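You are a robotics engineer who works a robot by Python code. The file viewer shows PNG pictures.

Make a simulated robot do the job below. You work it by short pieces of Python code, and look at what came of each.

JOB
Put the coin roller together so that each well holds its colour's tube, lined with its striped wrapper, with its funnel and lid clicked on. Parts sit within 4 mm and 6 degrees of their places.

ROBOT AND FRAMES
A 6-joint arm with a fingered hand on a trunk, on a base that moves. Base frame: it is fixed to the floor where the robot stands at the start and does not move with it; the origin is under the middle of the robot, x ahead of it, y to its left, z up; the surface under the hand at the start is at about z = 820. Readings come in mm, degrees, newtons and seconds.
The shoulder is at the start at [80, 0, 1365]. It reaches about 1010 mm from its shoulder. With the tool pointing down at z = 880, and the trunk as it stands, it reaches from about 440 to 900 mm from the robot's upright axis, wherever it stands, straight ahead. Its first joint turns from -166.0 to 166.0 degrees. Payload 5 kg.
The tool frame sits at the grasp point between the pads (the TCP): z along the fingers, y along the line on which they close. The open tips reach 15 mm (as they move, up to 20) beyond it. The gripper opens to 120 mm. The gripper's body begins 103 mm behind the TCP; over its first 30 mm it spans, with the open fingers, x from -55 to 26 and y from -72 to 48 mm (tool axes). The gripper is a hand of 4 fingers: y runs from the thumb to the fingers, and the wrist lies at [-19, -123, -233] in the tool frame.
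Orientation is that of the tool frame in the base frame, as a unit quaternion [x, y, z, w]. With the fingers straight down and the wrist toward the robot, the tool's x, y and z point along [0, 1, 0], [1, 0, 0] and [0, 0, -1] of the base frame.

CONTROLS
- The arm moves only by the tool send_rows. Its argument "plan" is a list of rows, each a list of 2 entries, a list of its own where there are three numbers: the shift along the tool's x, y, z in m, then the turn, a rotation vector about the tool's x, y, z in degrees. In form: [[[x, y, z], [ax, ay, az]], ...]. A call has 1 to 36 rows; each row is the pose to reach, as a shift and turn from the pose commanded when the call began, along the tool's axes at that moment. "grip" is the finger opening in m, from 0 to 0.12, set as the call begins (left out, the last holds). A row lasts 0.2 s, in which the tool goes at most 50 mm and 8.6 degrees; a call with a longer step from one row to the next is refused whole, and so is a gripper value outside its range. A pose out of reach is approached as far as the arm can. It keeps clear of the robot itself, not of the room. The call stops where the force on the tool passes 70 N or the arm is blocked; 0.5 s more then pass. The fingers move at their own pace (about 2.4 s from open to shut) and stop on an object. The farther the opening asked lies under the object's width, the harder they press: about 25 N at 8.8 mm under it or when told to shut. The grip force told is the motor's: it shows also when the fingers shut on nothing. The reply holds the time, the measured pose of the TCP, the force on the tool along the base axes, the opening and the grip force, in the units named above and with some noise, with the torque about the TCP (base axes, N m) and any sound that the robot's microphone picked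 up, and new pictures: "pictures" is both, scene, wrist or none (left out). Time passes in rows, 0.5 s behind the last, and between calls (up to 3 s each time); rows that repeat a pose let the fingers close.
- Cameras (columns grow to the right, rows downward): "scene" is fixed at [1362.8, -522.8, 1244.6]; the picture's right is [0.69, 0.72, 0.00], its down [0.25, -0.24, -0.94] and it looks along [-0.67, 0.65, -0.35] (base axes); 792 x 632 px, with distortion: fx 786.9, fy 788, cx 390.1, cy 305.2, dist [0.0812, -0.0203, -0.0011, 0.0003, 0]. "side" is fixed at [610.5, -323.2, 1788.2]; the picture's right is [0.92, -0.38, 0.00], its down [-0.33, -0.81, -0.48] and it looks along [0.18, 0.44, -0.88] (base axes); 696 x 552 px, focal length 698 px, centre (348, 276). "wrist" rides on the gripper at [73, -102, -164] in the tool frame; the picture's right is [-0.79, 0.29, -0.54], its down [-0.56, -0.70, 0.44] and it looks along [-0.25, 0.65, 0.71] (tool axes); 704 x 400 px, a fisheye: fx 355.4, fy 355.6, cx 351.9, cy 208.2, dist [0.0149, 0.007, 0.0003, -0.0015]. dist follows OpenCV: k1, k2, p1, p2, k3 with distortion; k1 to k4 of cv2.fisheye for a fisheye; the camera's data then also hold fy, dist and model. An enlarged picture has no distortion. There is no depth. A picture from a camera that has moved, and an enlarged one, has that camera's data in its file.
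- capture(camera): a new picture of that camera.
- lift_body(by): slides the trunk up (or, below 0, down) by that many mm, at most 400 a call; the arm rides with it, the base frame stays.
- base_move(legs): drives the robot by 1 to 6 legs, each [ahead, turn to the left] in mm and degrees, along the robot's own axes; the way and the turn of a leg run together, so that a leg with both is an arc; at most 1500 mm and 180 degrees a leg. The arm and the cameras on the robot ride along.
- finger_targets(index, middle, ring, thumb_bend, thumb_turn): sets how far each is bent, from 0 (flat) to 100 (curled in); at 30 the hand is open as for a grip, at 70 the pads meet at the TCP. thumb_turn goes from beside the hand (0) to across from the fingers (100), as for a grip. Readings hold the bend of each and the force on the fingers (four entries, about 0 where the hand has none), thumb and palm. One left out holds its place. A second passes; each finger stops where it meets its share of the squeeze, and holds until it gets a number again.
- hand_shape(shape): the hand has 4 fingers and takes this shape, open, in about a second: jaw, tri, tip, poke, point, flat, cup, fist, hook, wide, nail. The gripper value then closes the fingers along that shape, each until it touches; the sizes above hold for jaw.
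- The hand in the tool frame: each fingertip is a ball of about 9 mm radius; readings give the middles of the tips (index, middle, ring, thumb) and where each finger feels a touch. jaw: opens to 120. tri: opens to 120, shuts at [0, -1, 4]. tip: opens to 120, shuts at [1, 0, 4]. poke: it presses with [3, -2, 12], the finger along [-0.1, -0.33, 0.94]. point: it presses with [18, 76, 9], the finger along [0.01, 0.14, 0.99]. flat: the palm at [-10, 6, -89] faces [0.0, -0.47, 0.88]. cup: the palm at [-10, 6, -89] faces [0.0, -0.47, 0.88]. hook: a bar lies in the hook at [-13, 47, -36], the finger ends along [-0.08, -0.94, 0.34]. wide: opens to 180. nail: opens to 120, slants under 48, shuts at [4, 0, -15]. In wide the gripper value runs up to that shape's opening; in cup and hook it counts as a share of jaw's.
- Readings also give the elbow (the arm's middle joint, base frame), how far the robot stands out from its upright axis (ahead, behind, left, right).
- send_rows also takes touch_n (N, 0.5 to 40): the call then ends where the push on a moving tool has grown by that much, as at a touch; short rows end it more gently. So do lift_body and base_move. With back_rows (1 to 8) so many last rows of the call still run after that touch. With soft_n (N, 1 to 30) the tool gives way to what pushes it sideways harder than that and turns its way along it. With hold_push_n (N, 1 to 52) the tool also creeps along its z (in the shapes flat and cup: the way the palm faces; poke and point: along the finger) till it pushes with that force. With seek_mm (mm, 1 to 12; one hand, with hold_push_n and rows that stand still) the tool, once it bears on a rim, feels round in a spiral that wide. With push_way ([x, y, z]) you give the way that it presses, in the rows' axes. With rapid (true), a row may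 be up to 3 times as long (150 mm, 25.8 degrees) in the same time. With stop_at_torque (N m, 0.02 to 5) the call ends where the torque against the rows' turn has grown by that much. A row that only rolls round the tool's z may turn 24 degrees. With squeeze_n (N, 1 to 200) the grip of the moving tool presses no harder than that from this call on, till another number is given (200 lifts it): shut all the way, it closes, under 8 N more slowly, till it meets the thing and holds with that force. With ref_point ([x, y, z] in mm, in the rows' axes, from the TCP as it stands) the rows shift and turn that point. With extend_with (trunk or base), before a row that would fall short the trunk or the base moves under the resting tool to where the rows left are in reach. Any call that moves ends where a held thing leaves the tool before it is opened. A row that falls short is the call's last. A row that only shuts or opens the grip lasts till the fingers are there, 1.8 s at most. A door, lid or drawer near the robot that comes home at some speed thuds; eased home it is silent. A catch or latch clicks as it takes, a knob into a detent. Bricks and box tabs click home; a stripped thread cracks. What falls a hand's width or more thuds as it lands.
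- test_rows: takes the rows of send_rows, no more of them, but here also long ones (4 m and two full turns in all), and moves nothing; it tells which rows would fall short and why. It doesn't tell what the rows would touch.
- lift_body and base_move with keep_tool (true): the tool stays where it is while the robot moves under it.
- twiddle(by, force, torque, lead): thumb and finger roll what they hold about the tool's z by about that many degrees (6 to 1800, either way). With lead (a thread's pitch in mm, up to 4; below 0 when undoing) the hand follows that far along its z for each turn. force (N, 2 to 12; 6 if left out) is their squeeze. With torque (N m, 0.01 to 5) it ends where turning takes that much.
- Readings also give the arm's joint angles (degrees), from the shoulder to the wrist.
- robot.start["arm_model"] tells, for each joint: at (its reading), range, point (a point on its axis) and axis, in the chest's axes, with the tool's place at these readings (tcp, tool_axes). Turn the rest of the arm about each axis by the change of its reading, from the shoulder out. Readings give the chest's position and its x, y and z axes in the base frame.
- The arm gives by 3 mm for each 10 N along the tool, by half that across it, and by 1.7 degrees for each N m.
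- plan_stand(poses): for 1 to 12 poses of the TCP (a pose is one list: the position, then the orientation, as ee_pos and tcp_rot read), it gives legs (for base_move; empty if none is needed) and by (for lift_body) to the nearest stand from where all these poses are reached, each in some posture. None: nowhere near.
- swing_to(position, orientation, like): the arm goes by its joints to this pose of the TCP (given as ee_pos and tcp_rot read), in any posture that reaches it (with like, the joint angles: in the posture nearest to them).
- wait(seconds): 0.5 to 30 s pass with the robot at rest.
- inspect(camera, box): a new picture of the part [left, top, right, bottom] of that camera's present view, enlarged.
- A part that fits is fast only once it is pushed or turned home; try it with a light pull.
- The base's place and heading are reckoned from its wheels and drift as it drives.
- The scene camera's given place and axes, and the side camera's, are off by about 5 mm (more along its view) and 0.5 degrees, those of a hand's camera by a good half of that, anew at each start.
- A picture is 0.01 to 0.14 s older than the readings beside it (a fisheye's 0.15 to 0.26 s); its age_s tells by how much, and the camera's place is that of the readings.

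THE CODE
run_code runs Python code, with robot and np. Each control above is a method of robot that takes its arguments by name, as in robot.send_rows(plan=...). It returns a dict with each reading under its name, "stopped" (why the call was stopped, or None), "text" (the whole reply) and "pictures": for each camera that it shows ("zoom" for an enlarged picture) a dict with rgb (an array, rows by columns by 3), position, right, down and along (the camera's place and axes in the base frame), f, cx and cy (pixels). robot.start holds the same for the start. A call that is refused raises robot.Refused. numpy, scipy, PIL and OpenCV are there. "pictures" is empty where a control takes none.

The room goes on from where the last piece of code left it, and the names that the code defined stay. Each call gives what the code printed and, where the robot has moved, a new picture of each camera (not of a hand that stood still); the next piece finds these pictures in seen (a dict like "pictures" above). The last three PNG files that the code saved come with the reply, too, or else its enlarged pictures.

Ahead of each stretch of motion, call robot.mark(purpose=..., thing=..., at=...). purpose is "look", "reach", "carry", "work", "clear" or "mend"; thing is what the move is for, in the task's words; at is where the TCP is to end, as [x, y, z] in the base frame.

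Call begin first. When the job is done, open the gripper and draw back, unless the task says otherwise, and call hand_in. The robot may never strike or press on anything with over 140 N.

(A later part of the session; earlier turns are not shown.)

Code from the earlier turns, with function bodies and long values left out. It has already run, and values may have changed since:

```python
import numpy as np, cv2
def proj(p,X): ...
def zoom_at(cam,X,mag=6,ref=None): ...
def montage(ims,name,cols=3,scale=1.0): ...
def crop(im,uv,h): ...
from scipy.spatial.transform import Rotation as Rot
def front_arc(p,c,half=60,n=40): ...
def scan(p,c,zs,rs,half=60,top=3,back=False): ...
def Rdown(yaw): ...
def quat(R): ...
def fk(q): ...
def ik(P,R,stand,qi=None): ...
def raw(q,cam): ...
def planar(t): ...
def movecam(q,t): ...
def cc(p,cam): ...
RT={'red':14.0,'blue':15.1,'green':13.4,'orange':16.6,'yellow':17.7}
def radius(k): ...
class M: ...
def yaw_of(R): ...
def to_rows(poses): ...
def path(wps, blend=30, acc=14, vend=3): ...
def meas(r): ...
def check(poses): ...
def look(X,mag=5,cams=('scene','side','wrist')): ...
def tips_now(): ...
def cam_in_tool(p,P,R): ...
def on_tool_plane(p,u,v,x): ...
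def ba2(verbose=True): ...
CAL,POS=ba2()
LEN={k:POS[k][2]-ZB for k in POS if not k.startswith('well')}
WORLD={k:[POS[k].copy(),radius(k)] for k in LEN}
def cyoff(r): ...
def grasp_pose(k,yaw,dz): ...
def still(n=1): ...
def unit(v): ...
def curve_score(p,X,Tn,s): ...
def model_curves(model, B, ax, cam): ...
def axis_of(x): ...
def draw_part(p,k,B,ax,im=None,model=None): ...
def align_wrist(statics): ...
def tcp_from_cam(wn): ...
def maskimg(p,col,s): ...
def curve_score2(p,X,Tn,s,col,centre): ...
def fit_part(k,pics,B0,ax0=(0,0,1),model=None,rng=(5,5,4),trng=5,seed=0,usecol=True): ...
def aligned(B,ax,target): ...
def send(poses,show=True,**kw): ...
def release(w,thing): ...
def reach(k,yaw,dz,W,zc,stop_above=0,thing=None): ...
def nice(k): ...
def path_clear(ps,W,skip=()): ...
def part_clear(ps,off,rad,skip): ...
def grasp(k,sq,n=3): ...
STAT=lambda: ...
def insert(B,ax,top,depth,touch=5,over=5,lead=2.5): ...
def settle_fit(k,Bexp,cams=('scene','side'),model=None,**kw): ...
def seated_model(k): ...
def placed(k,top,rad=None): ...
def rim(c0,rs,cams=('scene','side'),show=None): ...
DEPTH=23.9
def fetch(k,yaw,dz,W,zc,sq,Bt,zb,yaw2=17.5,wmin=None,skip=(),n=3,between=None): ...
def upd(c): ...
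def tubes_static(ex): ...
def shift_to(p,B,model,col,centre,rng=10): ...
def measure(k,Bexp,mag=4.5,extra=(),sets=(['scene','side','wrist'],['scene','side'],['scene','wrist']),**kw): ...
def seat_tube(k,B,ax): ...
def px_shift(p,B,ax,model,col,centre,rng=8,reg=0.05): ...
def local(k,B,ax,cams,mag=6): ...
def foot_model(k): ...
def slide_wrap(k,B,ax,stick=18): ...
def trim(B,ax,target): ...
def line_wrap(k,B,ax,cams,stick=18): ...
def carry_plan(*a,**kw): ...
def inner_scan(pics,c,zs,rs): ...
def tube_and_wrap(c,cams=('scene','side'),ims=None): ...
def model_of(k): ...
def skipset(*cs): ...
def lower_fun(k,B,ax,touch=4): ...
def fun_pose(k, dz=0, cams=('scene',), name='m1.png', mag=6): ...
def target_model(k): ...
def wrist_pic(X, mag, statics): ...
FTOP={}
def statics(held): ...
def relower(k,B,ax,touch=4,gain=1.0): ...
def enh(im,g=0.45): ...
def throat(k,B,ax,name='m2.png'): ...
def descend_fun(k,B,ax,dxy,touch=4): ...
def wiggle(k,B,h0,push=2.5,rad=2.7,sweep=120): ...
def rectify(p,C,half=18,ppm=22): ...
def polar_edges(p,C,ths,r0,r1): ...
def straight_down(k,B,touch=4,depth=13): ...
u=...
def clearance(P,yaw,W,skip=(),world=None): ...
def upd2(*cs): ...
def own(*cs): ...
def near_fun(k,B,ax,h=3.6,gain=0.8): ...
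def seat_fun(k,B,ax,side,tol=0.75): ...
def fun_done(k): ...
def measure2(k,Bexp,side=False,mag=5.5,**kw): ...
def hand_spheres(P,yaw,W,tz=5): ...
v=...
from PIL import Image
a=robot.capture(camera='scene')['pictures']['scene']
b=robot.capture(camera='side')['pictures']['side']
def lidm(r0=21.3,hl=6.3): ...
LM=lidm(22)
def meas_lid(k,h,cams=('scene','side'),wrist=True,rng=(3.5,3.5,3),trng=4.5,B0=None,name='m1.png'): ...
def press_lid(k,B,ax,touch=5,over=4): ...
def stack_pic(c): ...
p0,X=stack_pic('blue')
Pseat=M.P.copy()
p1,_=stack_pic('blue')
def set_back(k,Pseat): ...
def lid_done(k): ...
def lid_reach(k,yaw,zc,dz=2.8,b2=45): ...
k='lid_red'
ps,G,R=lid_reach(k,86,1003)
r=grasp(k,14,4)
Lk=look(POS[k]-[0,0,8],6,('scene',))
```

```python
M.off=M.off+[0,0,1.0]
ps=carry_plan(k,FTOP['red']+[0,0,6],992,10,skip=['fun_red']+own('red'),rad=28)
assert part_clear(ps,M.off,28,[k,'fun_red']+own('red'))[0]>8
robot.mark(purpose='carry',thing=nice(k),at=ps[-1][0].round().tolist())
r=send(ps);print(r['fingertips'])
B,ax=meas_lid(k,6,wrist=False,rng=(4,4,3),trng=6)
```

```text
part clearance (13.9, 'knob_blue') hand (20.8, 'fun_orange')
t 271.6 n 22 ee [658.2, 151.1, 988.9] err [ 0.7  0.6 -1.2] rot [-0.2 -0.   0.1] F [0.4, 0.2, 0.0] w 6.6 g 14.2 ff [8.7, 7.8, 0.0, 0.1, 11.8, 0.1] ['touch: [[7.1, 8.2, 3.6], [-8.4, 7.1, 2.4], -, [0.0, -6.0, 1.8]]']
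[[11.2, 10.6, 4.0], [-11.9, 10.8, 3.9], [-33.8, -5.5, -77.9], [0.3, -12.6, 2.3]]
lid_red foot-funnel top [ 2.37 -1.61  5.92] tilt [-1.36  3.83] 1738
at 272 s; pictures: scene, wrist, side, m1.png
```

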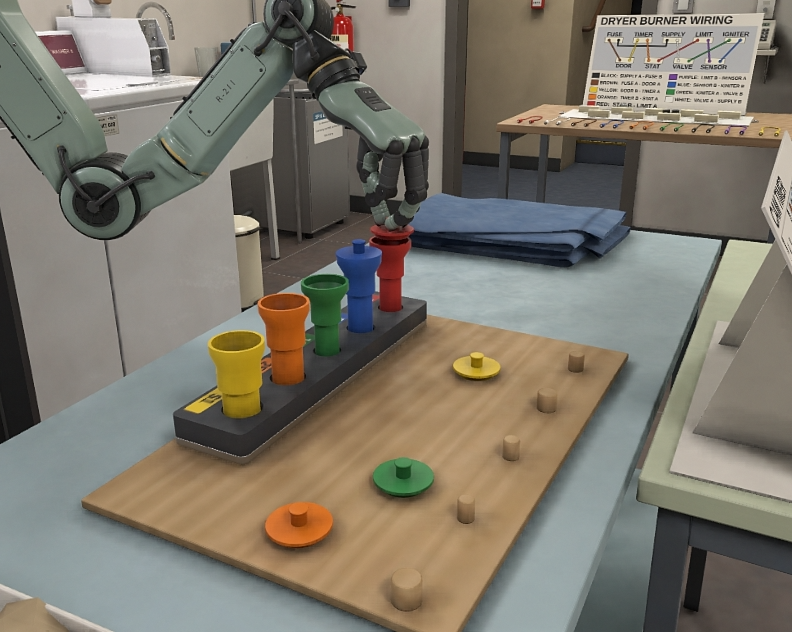

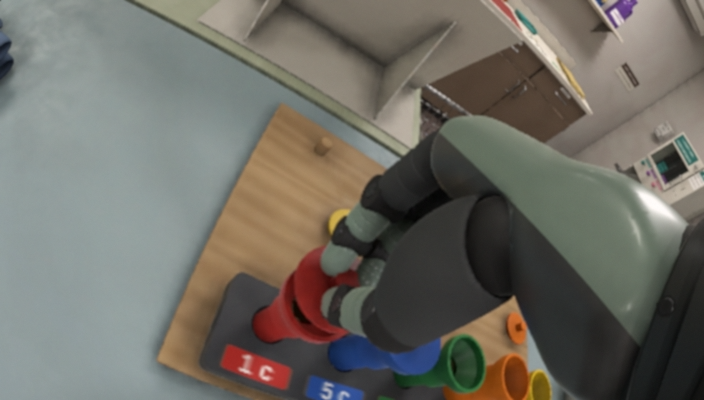

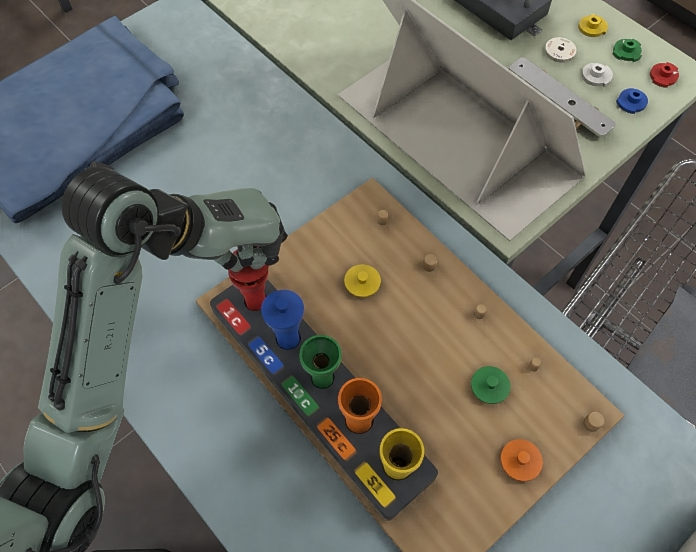

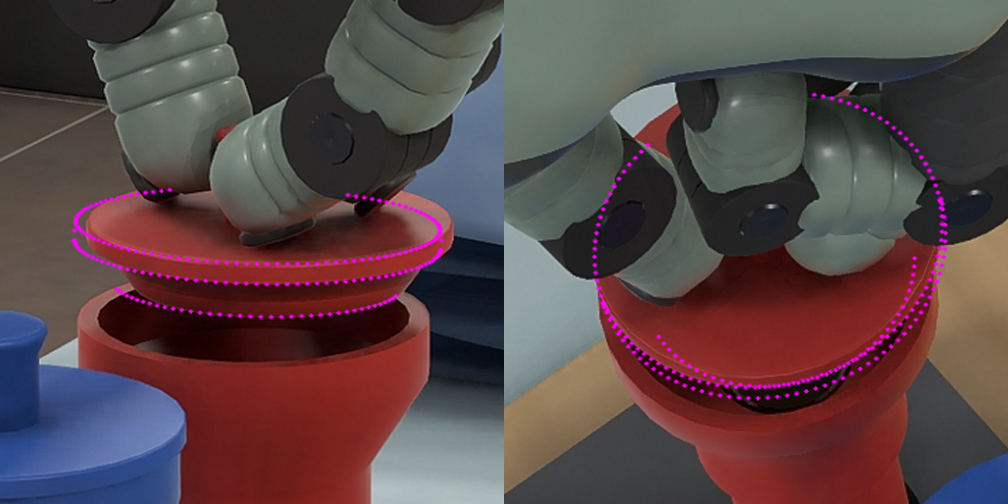

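```python
c='red';X=FTOP[c]+[0,0,10]
pics=list(look(X,6,('scene','side')).values())+[wrist_pic(X,3,statics(k))]
LM2=LM+[('side',6.4,9.1,28.05)]*5
out=[]
for seed in range(6):
    B,ax=fit_part(k,pics,FTOP[c]+[1.5,1.5,6],model=LM2,rng=(3,3,2.5),trng=6,seed=seed);out.append((fit_part.score,B,ax))
    print(round(fit_part.score),(B-FTOP[c]).round(2),np.degrees(ax[:2]).round(2))
s,B,ax=max(out,key=lambda t:t[0])
montage([cv2.resize(crop(draw_part(p,k,B,ax,model=LM),proj(p,X),160),None,fx=1.6,fy=1.6,interpolation=cv2.INTER_CUBIC) for p in pics],'m1.png',3)
```

```text
wrist corr [ 1.45 -2.91 -3.58 -0.07  0.07 -0.02] 12
2685 [2.46 1.28 6.07] [-1.29  1.27]
2685 [2.45 1.27 6.07] [-1.29  1.27]
2685 [2.43 1.23 6.08] [-1.24  1.32]
2685 [2.44 1.27 6.07] [-1.29  1.27]
2685 [2.45 1.27 6.07] [-1.29  1.27]
2685 [2.45 1.24 6.07] [-1.27  1.33]
at 272 s; pictures: m1.png
```

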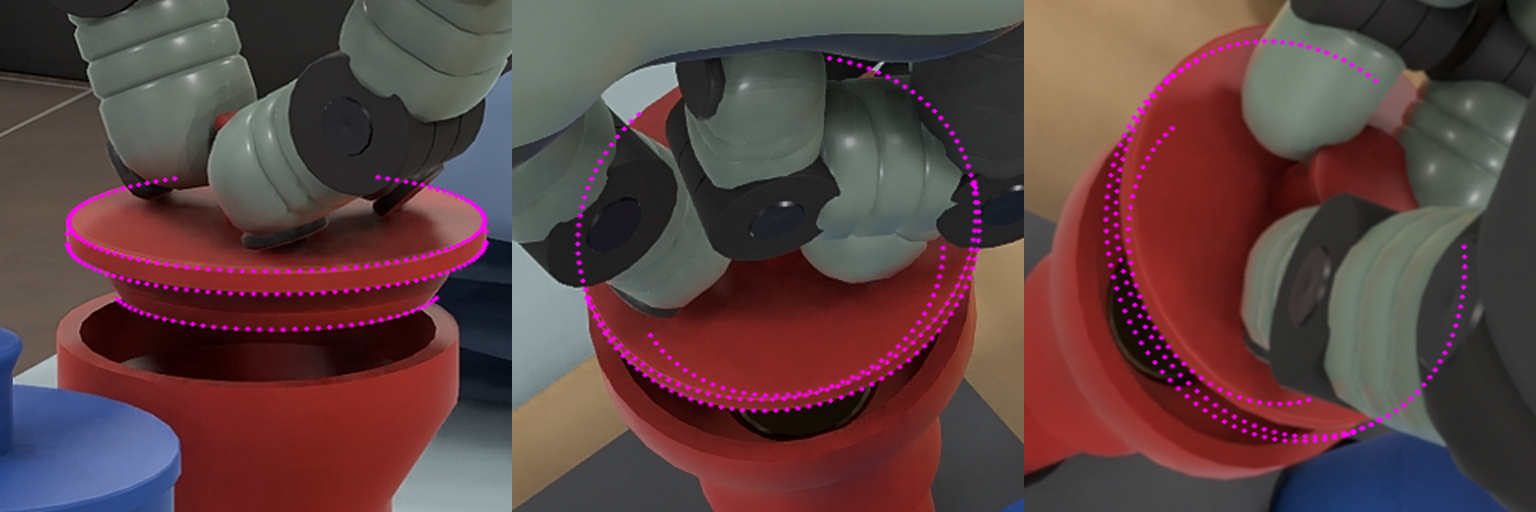

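```python
B,ax=fit_part(k,pics[:2],B,ax,model=LM2,rng=(1.2,1.2,1),trng=2);print((B-FTOP[c]).round(2),np.degrees(ax[:2]).round(2))
assert np.linalg.norm(B-FTOP[c]-[2.45,1.27,6.07])<0.8
def press_lid(k,B,ax,touch=15,over=11):
    c=k.split('_')[1];h=B[2]-FTOP[c][2];h1=min(h,3.2)
    Pa,Ra=aligned(B,ax,FTOP[c]+[0,0,h1]);M.z0=Pa[2]-h1
    rv=Rot.from_matrix(Ra@M.R.T).as_rotvec()
    robot.mark(purpose='work',thing=nice(k),at=(Pa-[0,0,h1+6.3]).round().tolist())
    mid=M.P+(Pa-M.P)*[.75,.75,.45]
    ps=[(mid,Rot.from_rotvec(rv*.75).as_matrix()@M.R),(Pa,Ra)]+[(Pa-[0,0,z],Ra) for z in np.r_[1.2,2.6,np.arange(4.3,h1+6.3+over+.1,1.9)]]
    r=send(ps,touch_n=touch);print('foot below funnel top (by reading)',round(M.z0-r['ee_pos'][2],1),r['torque'],'SNAP' if 'snap' in r['text'] else 'no snap')
    return r
def lid_pic(c,name='z1.png'):
    p=look(FTOP[c],6,('scene',))['scene']
    Image.fromarray(cv2.resize(crop(p['rgb'],proj(p,FTOP[c]),190),None,fx=2,fy=2,interpolation=cv2.INTER_CUBIC)).save(name)
r=press_lid(k,B,ax);lid_pic(c)
```

```text
[2.52 1.   6.17] [-1.15  1.5 ]
t 274.8 n 13 ee [657.5, 149.5, 976.9] err [2.  0.6 9.3] rot [-0.3 -0.2 -0.3] F [-0.7, 0.0, 1.6] w 5.3 g 13.4 ff [8.6, 12.7, 0.0, 0.0, 12.4, 0.0] ['touch: [[6.3, 8.0, 5.0], [-11.0, 6.3, 5.8], -, [-1.7, -6.1, 1.8]]', 'heard: snap', 'stopped in row 13: the force on the tool changed by as much as was asked; the commanded pose now lies on the r']
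foot below funnel top (by reading) 7.0 [-0.04, -0.07, 0.0] SNAP
at 275 s; pictures: scene, wrist, side, z1.png
```

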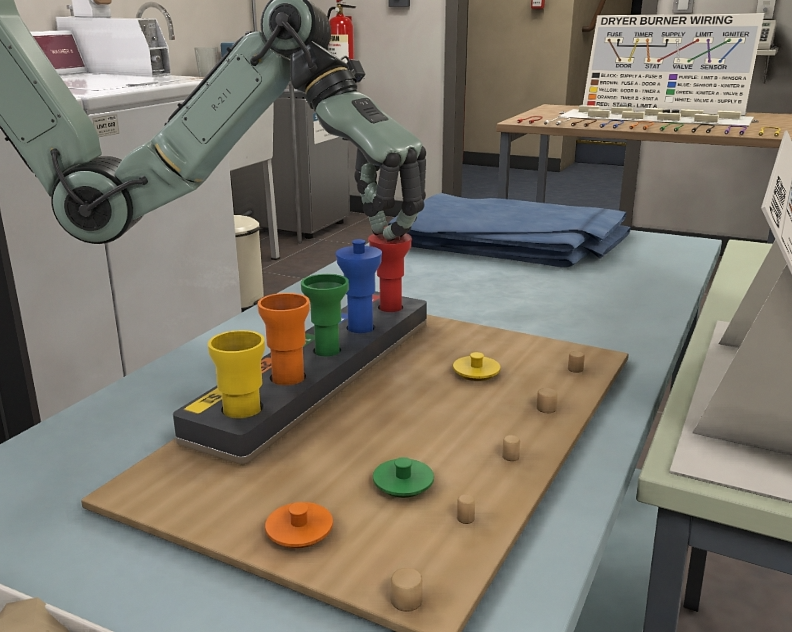

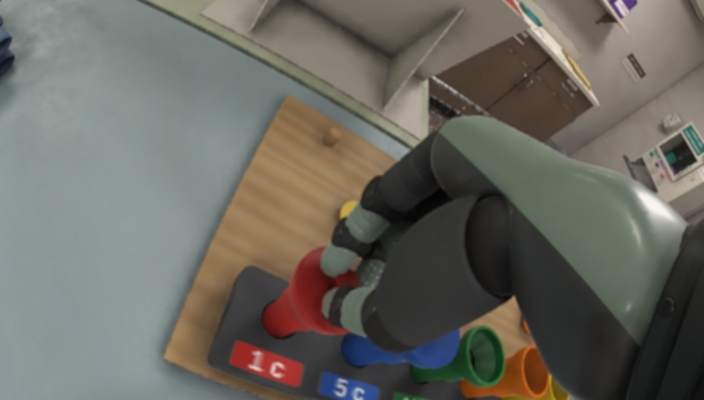

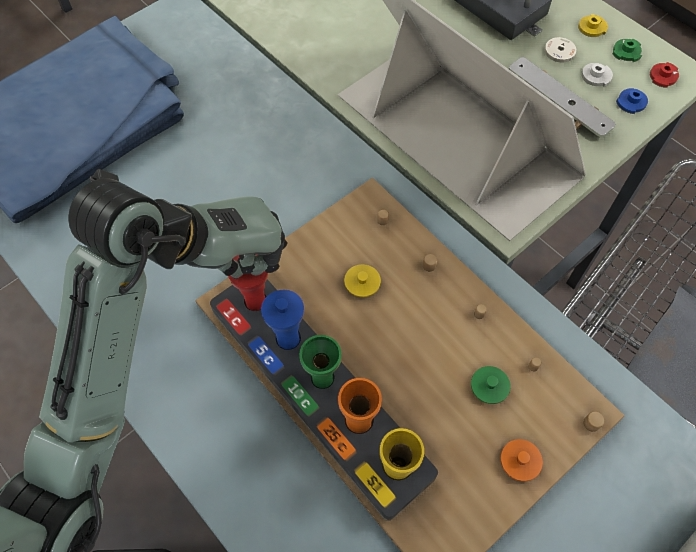

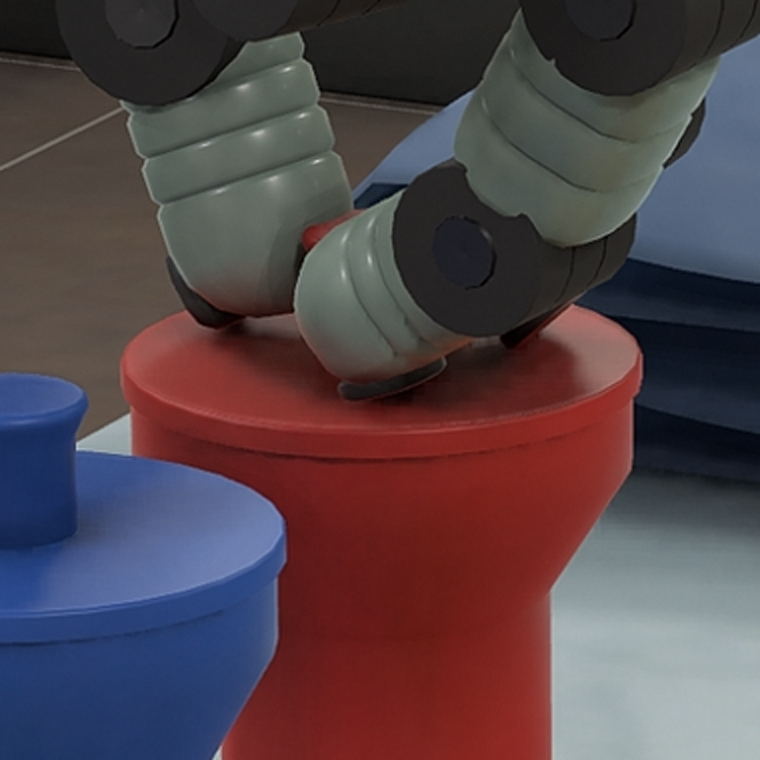

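```python
def stack_model(c):
    h=LEN['tube_'+c]-DEPTH
    return [('ring',50,27.8,110),('ring',47,27.9,85),('side',40.5,46,27),('side',0.5,22,RT[c]+3.95),('ring',0,RT[c]+3.95,85),('side',-h+13,-2,RT[c]+.45)]
def pull(k):
    c=k.split('_')[1];p0,X=stack_pic(c);M.Pseat=M.P.copy()
    robot.mark(purpose='work',thing=nice(k),at=(M.P+[0,0,5]).round().tolist())
    r=send([(M.P+[0,0,z],M.R) for z in(2,4,5)],touch_n=7)
    p1,_=stack_pic(c);u,v=proj(p0,X).astype(int)
    a,b=[p['rgb'][max(v-300,0):v+300,max(u-170,0):u+170].copy() for p in(p0,p1)]
    im=np.hstack([a,b])
    for y in range(20,im.shape[0],40):im[y,::6]=255
    Image.fromarray(cv2.resize(im,None,fx=1.5,fy=1.5,interpolation=cv2.INTER_CUBIC)).save('z2.png')
    return r
pull(k)
```

```text
t 275.8 n 3 ee [655.5, 148.1, 980.9] err [ 0.  -0.8 -1. ] rot [-0.3 -0.2 -0.3] F [-0.2, -1.3, -1.1] w 5.1 g 14.1 ff [7.4, 11.8, 0.0, 0.0, 12.0, 0.0] ['touch: [[5.8, 7.3, 2.6], [-10.6, 7.0, 5.6], -, [-1.1, -6.0, 2.2]]']
at 276 s; pictures: scene, wrist, side, z2.png
```

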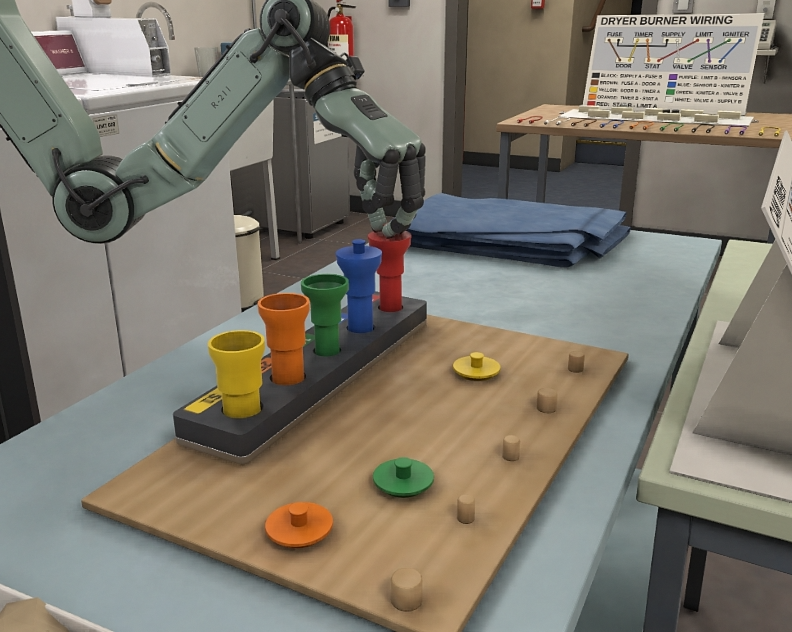

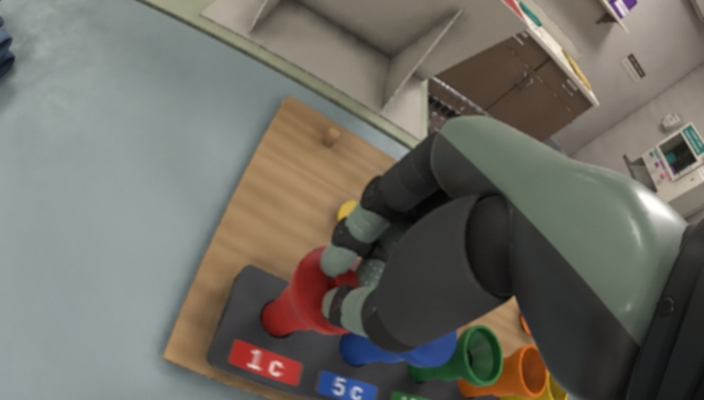

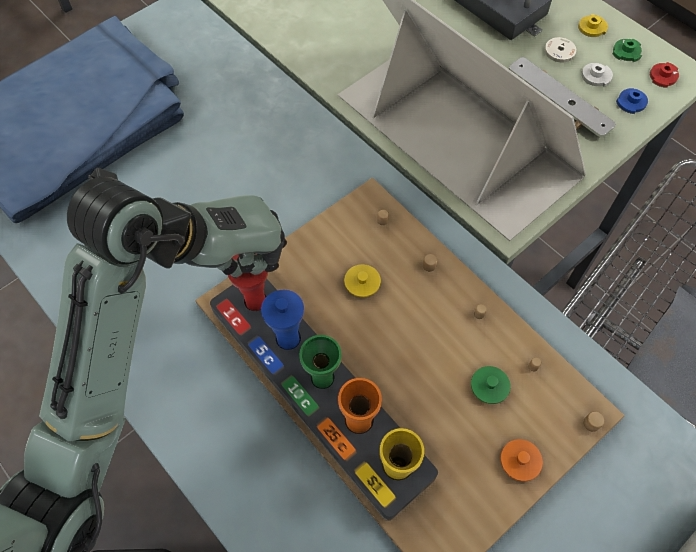

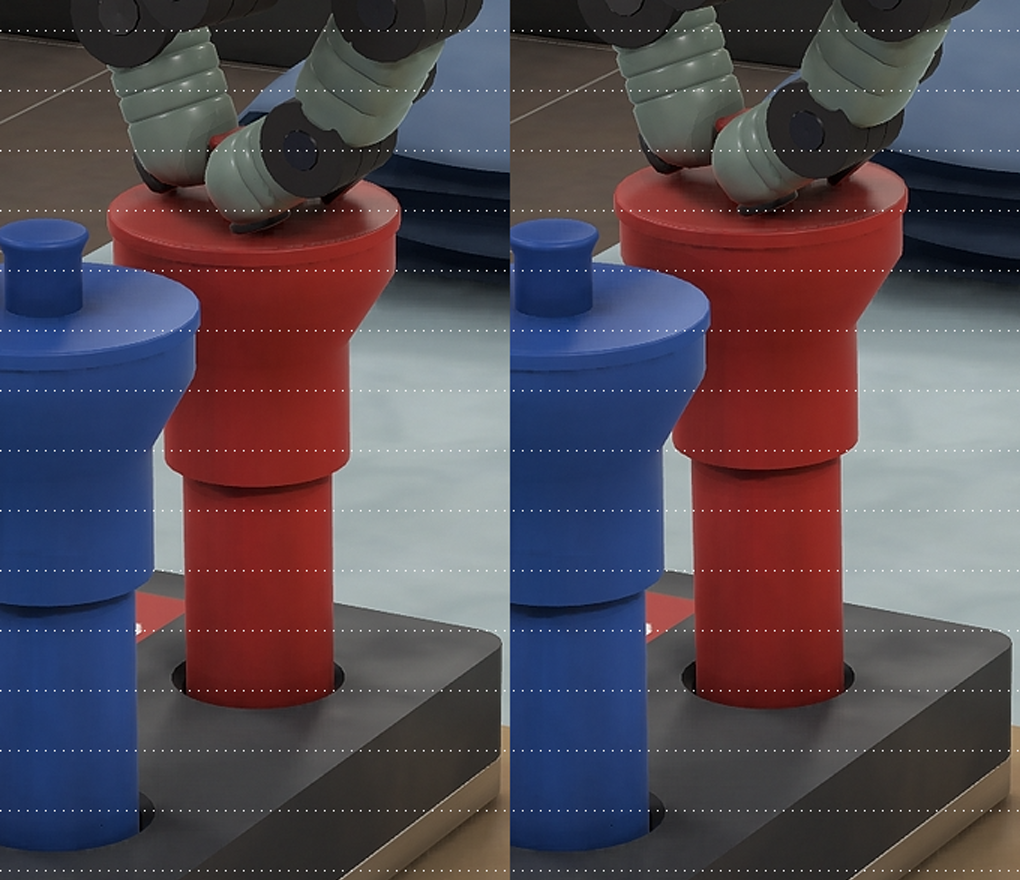

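```python
def lid_done(k):
    c=k.split('_')[1];placed(k,FTOP[c]+[0,0,3],28);WORLD['knob_'+c]=[FTOP[c]+[0,0,17],8]
    robot.mark(purpose='clear',thing=nice(k),at=(M.P+[0,0,25]).round().tolist())
    return send([(M.P+[0,0,1.0],M.R)],grip=26)
r=set_back(k,M.Pseat);lid_done(k)
k='lid_yellow';ps,G,R=lid_reach(k,10,1001,b2=70)
pc='red';assert path_clear(ps,26,[k,M.prev,'knob_'+pc,'fun_'+pc]+own(pc))[0]>8 and not check(ps)
robot.mark(purpose='reach',thing=nice(k),at=G.round().tolist())
r=send(ps);assert not r['stopped']
r=grasp(k,14,4)
Lk=look(POS[k]-[0,0,8],6,('scene',));Image.fromarray(Lk['scene']['rgb']).save('z1.png')
```

```text
t 277.4 n 3 ee [655.4, 148.8, 978.0] err [-0.1 -0.1  1.4] rot [-0.3 -0.2 -0.3] F [-0.2, -0.7, 0.4] w 6.0 g 13.8 ff [9.1, 12.9, 0.0, 0.0, 12.5, 0.1] ['touch: [[6.4, 7.2, 4.2], [-10.2, 7.2, 6.8], -, [-1.8, -5.2, 1.8]]', 'stopped in row 3: the force on the tool changed by as much as was asked; the commanded pose now lies on the ro']
stopped in row 3: the force on the tool changed by as much as was asked; the commanded pose now lies on the row's line, as far along as the tool got
t 279.2 n 1 ee [655.6, 149.1, 978.2] err [ 0.1  0.2 -0.8] rot [-0.1 -0.2 -0.2] F [0.3, 0.6, -0.2] w 27.9 g 0.0 ff [0.0, 0.0, 0.0, 0.1, 0.0, 0.0] []
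13 ik [] clear (30.9, 'lid_blue') (8.5, 'knob_red')
t 282.2 n 13 ee [821.7, 132.8, 856.9] err [-0.  -1.2 -0.8] rot [-0.3  0.2 -0.2] F [0.3, -0.7, -0.5] w 28.1 g 0.0 ff [0.0, 0.0, 0.1, 0.0, 0.0, 0.0] []
t 284.3 n 4 ee [821.8, 132.9, 857.0] err [ 0.1 -1.1 -0.7] rot [-0.2  0.1 -0.2] F [0.0, -0.9, -0.7] w 7.6 g 10.4 ff [5.3, 5.5, 0.1, 0.0, 9.0, 0.0] ['mean force: [0.01, -0.04, 0.1]', 'touch: [[7.3, 3.8, 5.3], [-8.1, 0.0, 3.7], -, [1.1, -14.3, 2.8]]']
tips [[10.8, 6.8, 4.1], [-10.8, 4.0, 4.3], [-33.1, -8.6, -72.4], [-0.2, -20.2, 2.6]]
at 284 s; pictures: scene, wrist, side, z1.png
```

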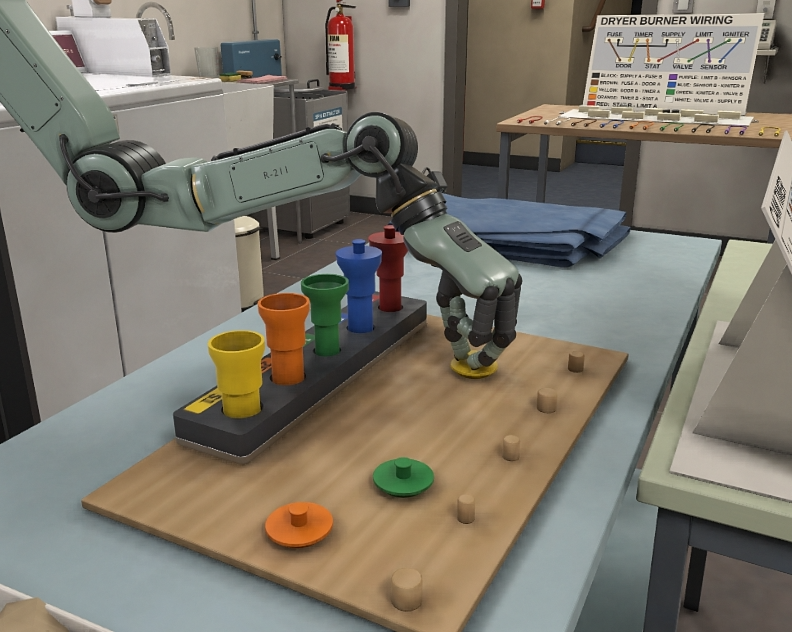

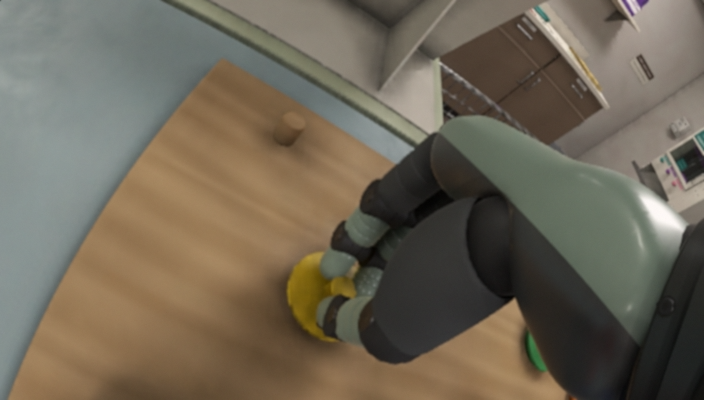

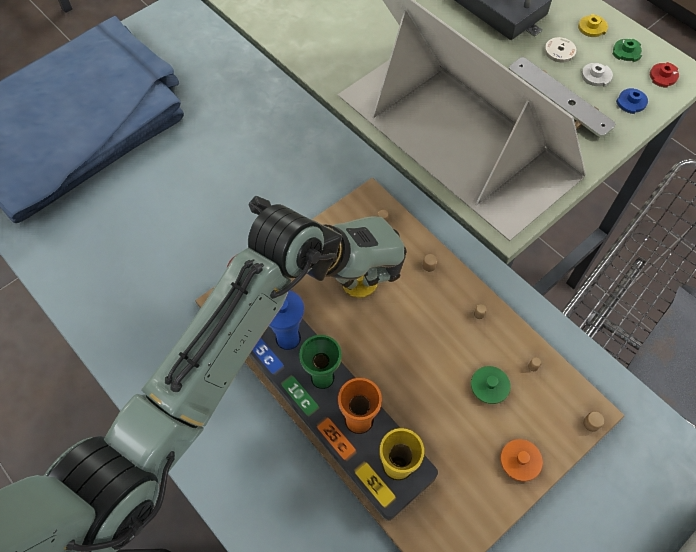

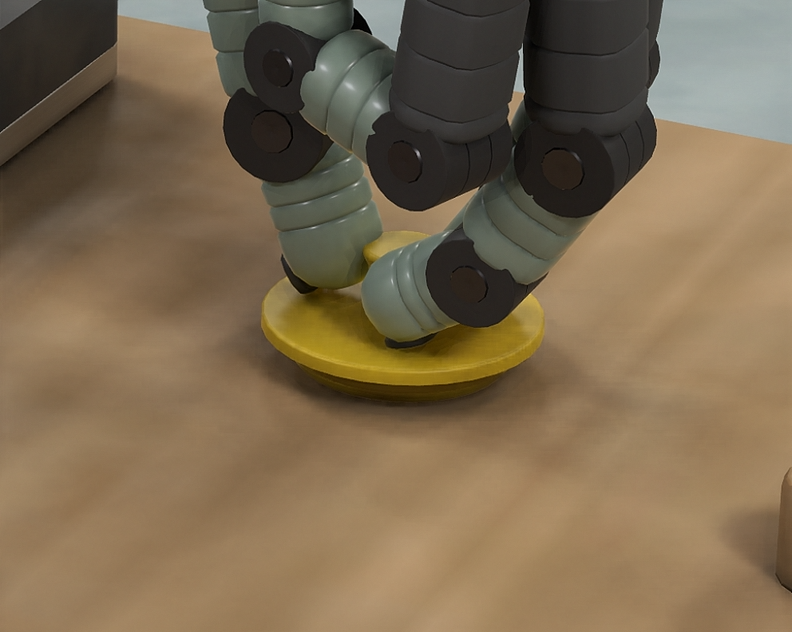

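```python
def in_hand(k,cams=('scene','side')):
    B0=POS[k]-[0,0,LEN[k]];tips=np.array(M.last['fingertips']);yc=((tips[0,1]+tips[1,1])/2+tips[3,1])/2+1.8
    B1=np.r_[(M.P+M.R@[0,yc,0])[:2],B0[2]+.7]
    pics=list(look(B1+[0,0,8],6,cams).values());out=[]
    for seed in(0,1):
        B,ax=fit_part(k,pics,B1,model=LM2,rng=(4,4,1.2),trng=4,seed=seed);out.append((fit_part.score,B,ax))
    s,B,ax=max(out,key=lambda t:t[0]);print('moved',(B-B0).round(2),'vs guess',(B-B1).round(2),'tilt',np.degrees(ax[:2]).round(2),round(s))
    montage([cv2.resize(crop(draw_part(p,k,B,ax,model=LM),proj(p,B+[0,0,8]),200),None,fx=1.3,fy=1.3,interpolation=cv2.INTER_CUBIC) for p in pics],'z1.png',len(pics))
    M.off=B-M.P;M.offR=M.R.copy();return B,ax
c='yellow'
X,o=rim(FTOP[c],[24,27]);print(X-FTOP[c],[round(t[1]) for t in o]);FTOP[c]=X;WORLD['fun_'+c][0]=X.copy()
B,ax=in_hand(k)
ps=carry_plan(k,FTOP[c]+[0,0,6],966,10,skip=['fun_'+c]+own(c),rad=28)
assert part_clear(ps,M.off,28,[k,'fun_'+c]+own(c))[0]>8
robot.mark(purpose='carry',thing=nice(k),at=ps[-1][0].round().tolist())
r=send(ps);print(r['fingertips'])
```

```text
[-0.12004162 -0.20809571 -0.5366565 ] [7, 7]
moved [-4.64  0.86  1.21] vs guess [2.09 1.85 0.51] tilt [-0.9   0.06] 1838
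part clearance (13.0, 'fun_orange') hand (22.8, 'fun_orange')
t 287.7 n 16 ee [755.8, -148.6, 968.8] err [ 0.   0.2 -1. ] rot [-0.1  0.1 -0.2] F [0.5, 0.1, 0.1] w 4.9 g 14.0 ff [12.7, 12.7, 0.0, 0.0, 13.3, 0.0] ['touch: [[6.7, 5.5, 5.8], [-8.4, 1.3, 3.6], -, [1.3, -13.3, 2.6]]']
[[10.8, 6.8, 4.1], [-10.5, 2.4, 3.8], [-33.0, -5.4, -77.3], [0.0, -18.9, 2.5]]
at 288 s; pictures: scene, wrist, side, z1.png
```

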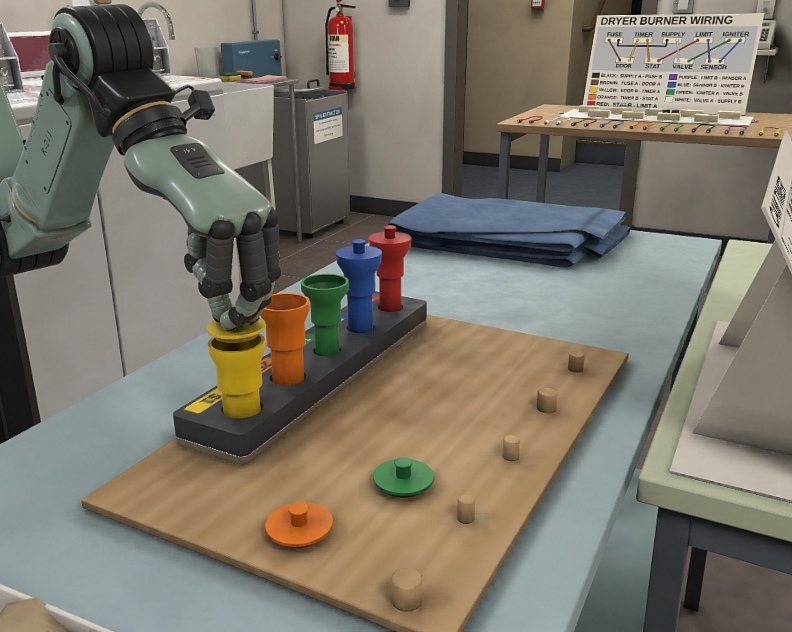

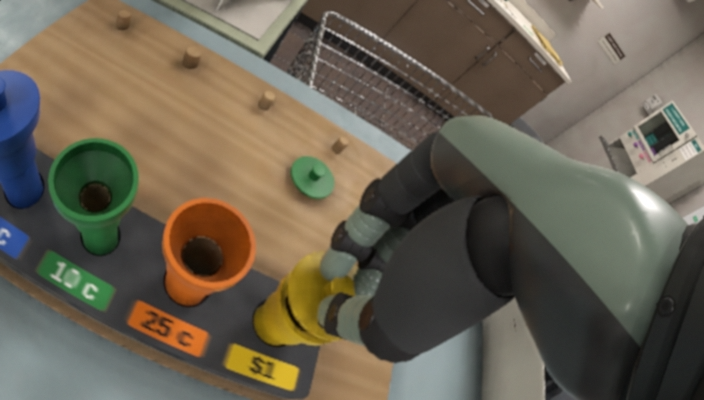

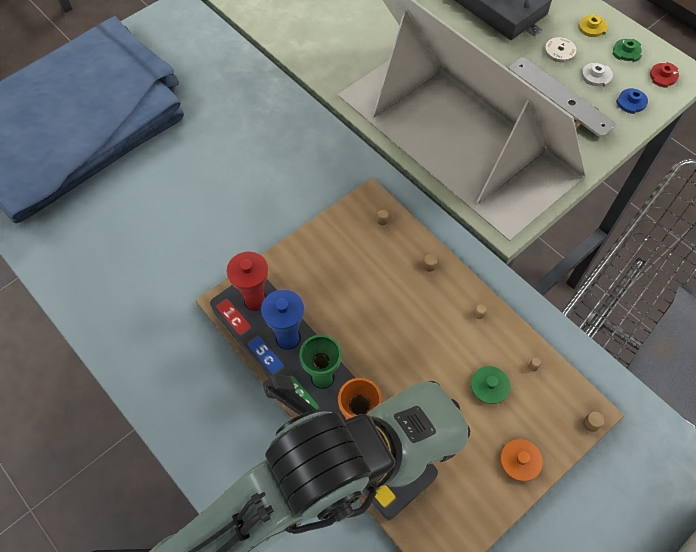

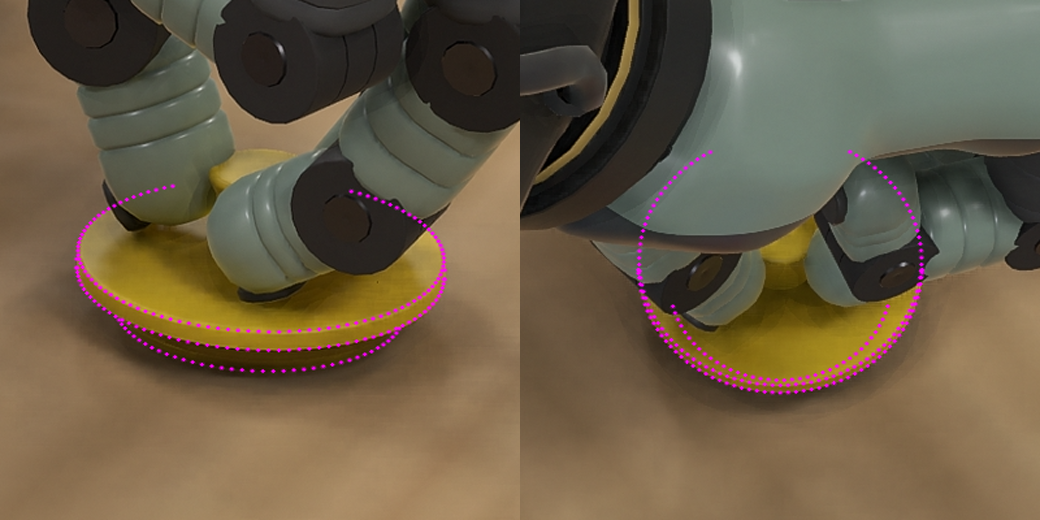

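```python
def meas_lid(k,h,cams=('scene','side'),wrist=False,rng=(3.5,3.5,2.5),trng=4.5,name='m1.png'):
    c=k.split('_')[1];B0=FTOP[c]+[0,0,h];X=B0+[0,0,4]
    pics=list(look(X,6,cams).values())+([wrist_pic(X,3,statics(k))] if wrist else [])
    out=[]
    for seed in range(4):
        B,ax=fit_part(k,pics,B0,model=LM2,rng=rng,trng=trng,seed=seed);out.append((fit_part.score,B,ax))
    print([(round(s),(B-FTOP[c]).round(1).tolist()) for s,B,ax in out])
    s,B,ax=max(out,key=lambda t:t[0]);print(k,'foot-funnel top',(B-FTOP[c]).round(2),'tilt',np.degrees(ax[:2]).round(2),round(s))
    tb,tm,_,_=target_model(k);ims=[]
    for p in pics:
        im=draw_part(p,k,B,ax,model=LM)
        for u,v in proj(p,model_curves(tm,np.array(tb,float),np.array([0,0,1.]),p['position'])[0])[::2]:cv2.circle(im,(int(u*16),int(v*16)),12,(0,255,255),-1,cv2.LINE_AA,4)
        ims.append(cv2.resize(crop(im,proj(p,X),200),None,fx=1.7,fy=1.7,interpolation=cv2.INTER_CUBIC))
    montage(ims,name,len(pics));return B,ax
B,ax=meas_lid(k,6,('scene',),True)
```

```text
wrist corr [ 2.09  0.45 -3.72  0.03 -0.08 -0.01] 11
[(1922, [-0.0, 1.1, 7.1]), (1922, [-0.0, 1.1, 7.1]), (1922, [-0.0, 1.1, 7.1]), (1922, [-0.0, 1.1, 7.1])]
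lid_yellow foot-funnel top [-0.02  1.07  7.13] tilt [-1.24  0.68] 1922
at 288 s; pictures: m1.png
```

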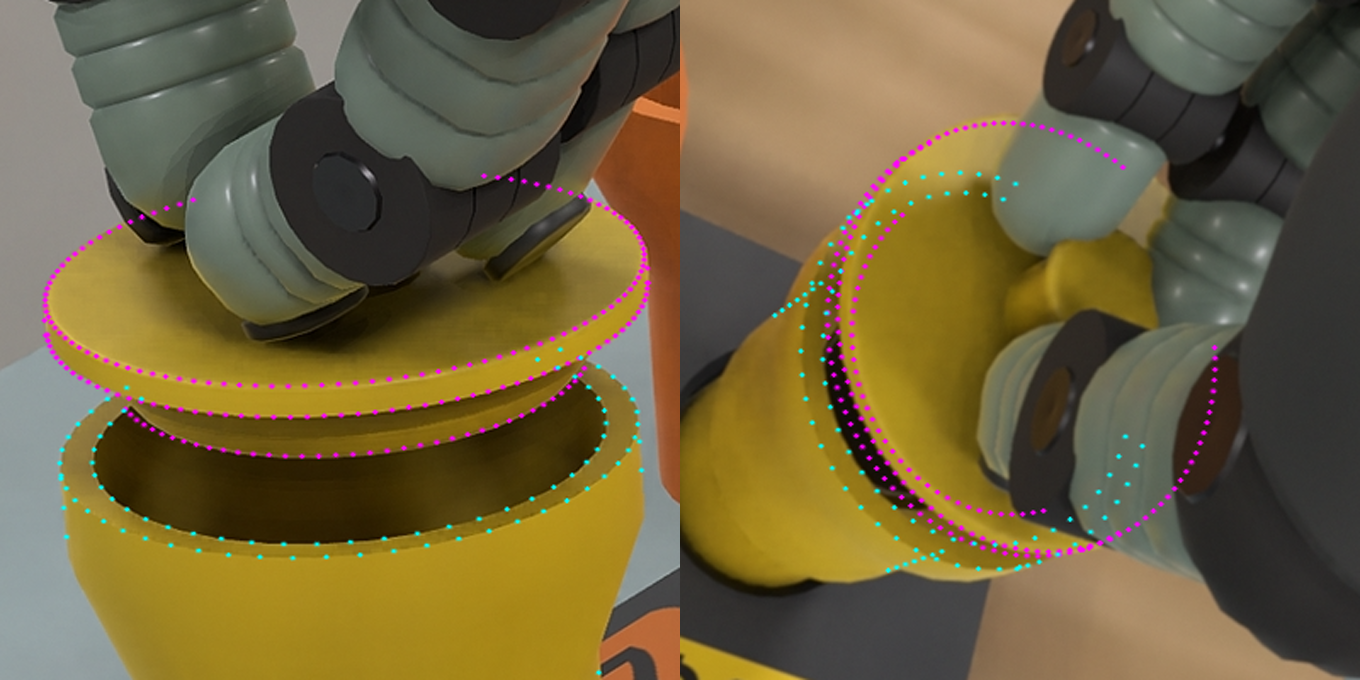

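```python
r=press_lid(k,B,ax);lid_pic(c)
if 'snap' in r['text']:pull(k)
```

```text
t 290.9 n 13 ee [756.5, -149.3, 957.3] err [ 0.2  0.9 11.1] rot [-0.  -0.6 -0.2] F [0.6, -0.2, 2.8] w 3.5 g 14.1 ff [15.2, 12.0, 0.0, 0.1, 12.3, 0.0] ['touch: [[6.9, 5.1, 7.0], [-7.8, 0.6, 4.9], -, [-0.5, -12.3, 2.2]]', 'heard: snap', 'stopped in row 13: the force on the tool changed by as much as was asked; the commanded pose now lies on the r']
foot below funnel top (by reading) 5.2 [-0.01, -0.07, -0.01] SNAP
t 291.8 n 3 ee [756.1, -150.8, 960.1] err [-0.2 -0.6 -2.2] rot [ 0.1 -0.1 -0.3] F [0.5, 0.1, -0.5] w 4.1 g 13.9 ff [15.9, 10.4, 0.1, 0.1, 11.5, 0.0] ['touch: [[7.5, 5.9, 8.1], [-7.1, 1.8, 2.9], -, [0.4, -10.9, 2.9]]']
at 292 s; pictures: scene, wrist, side, z1.png, z2.png
```

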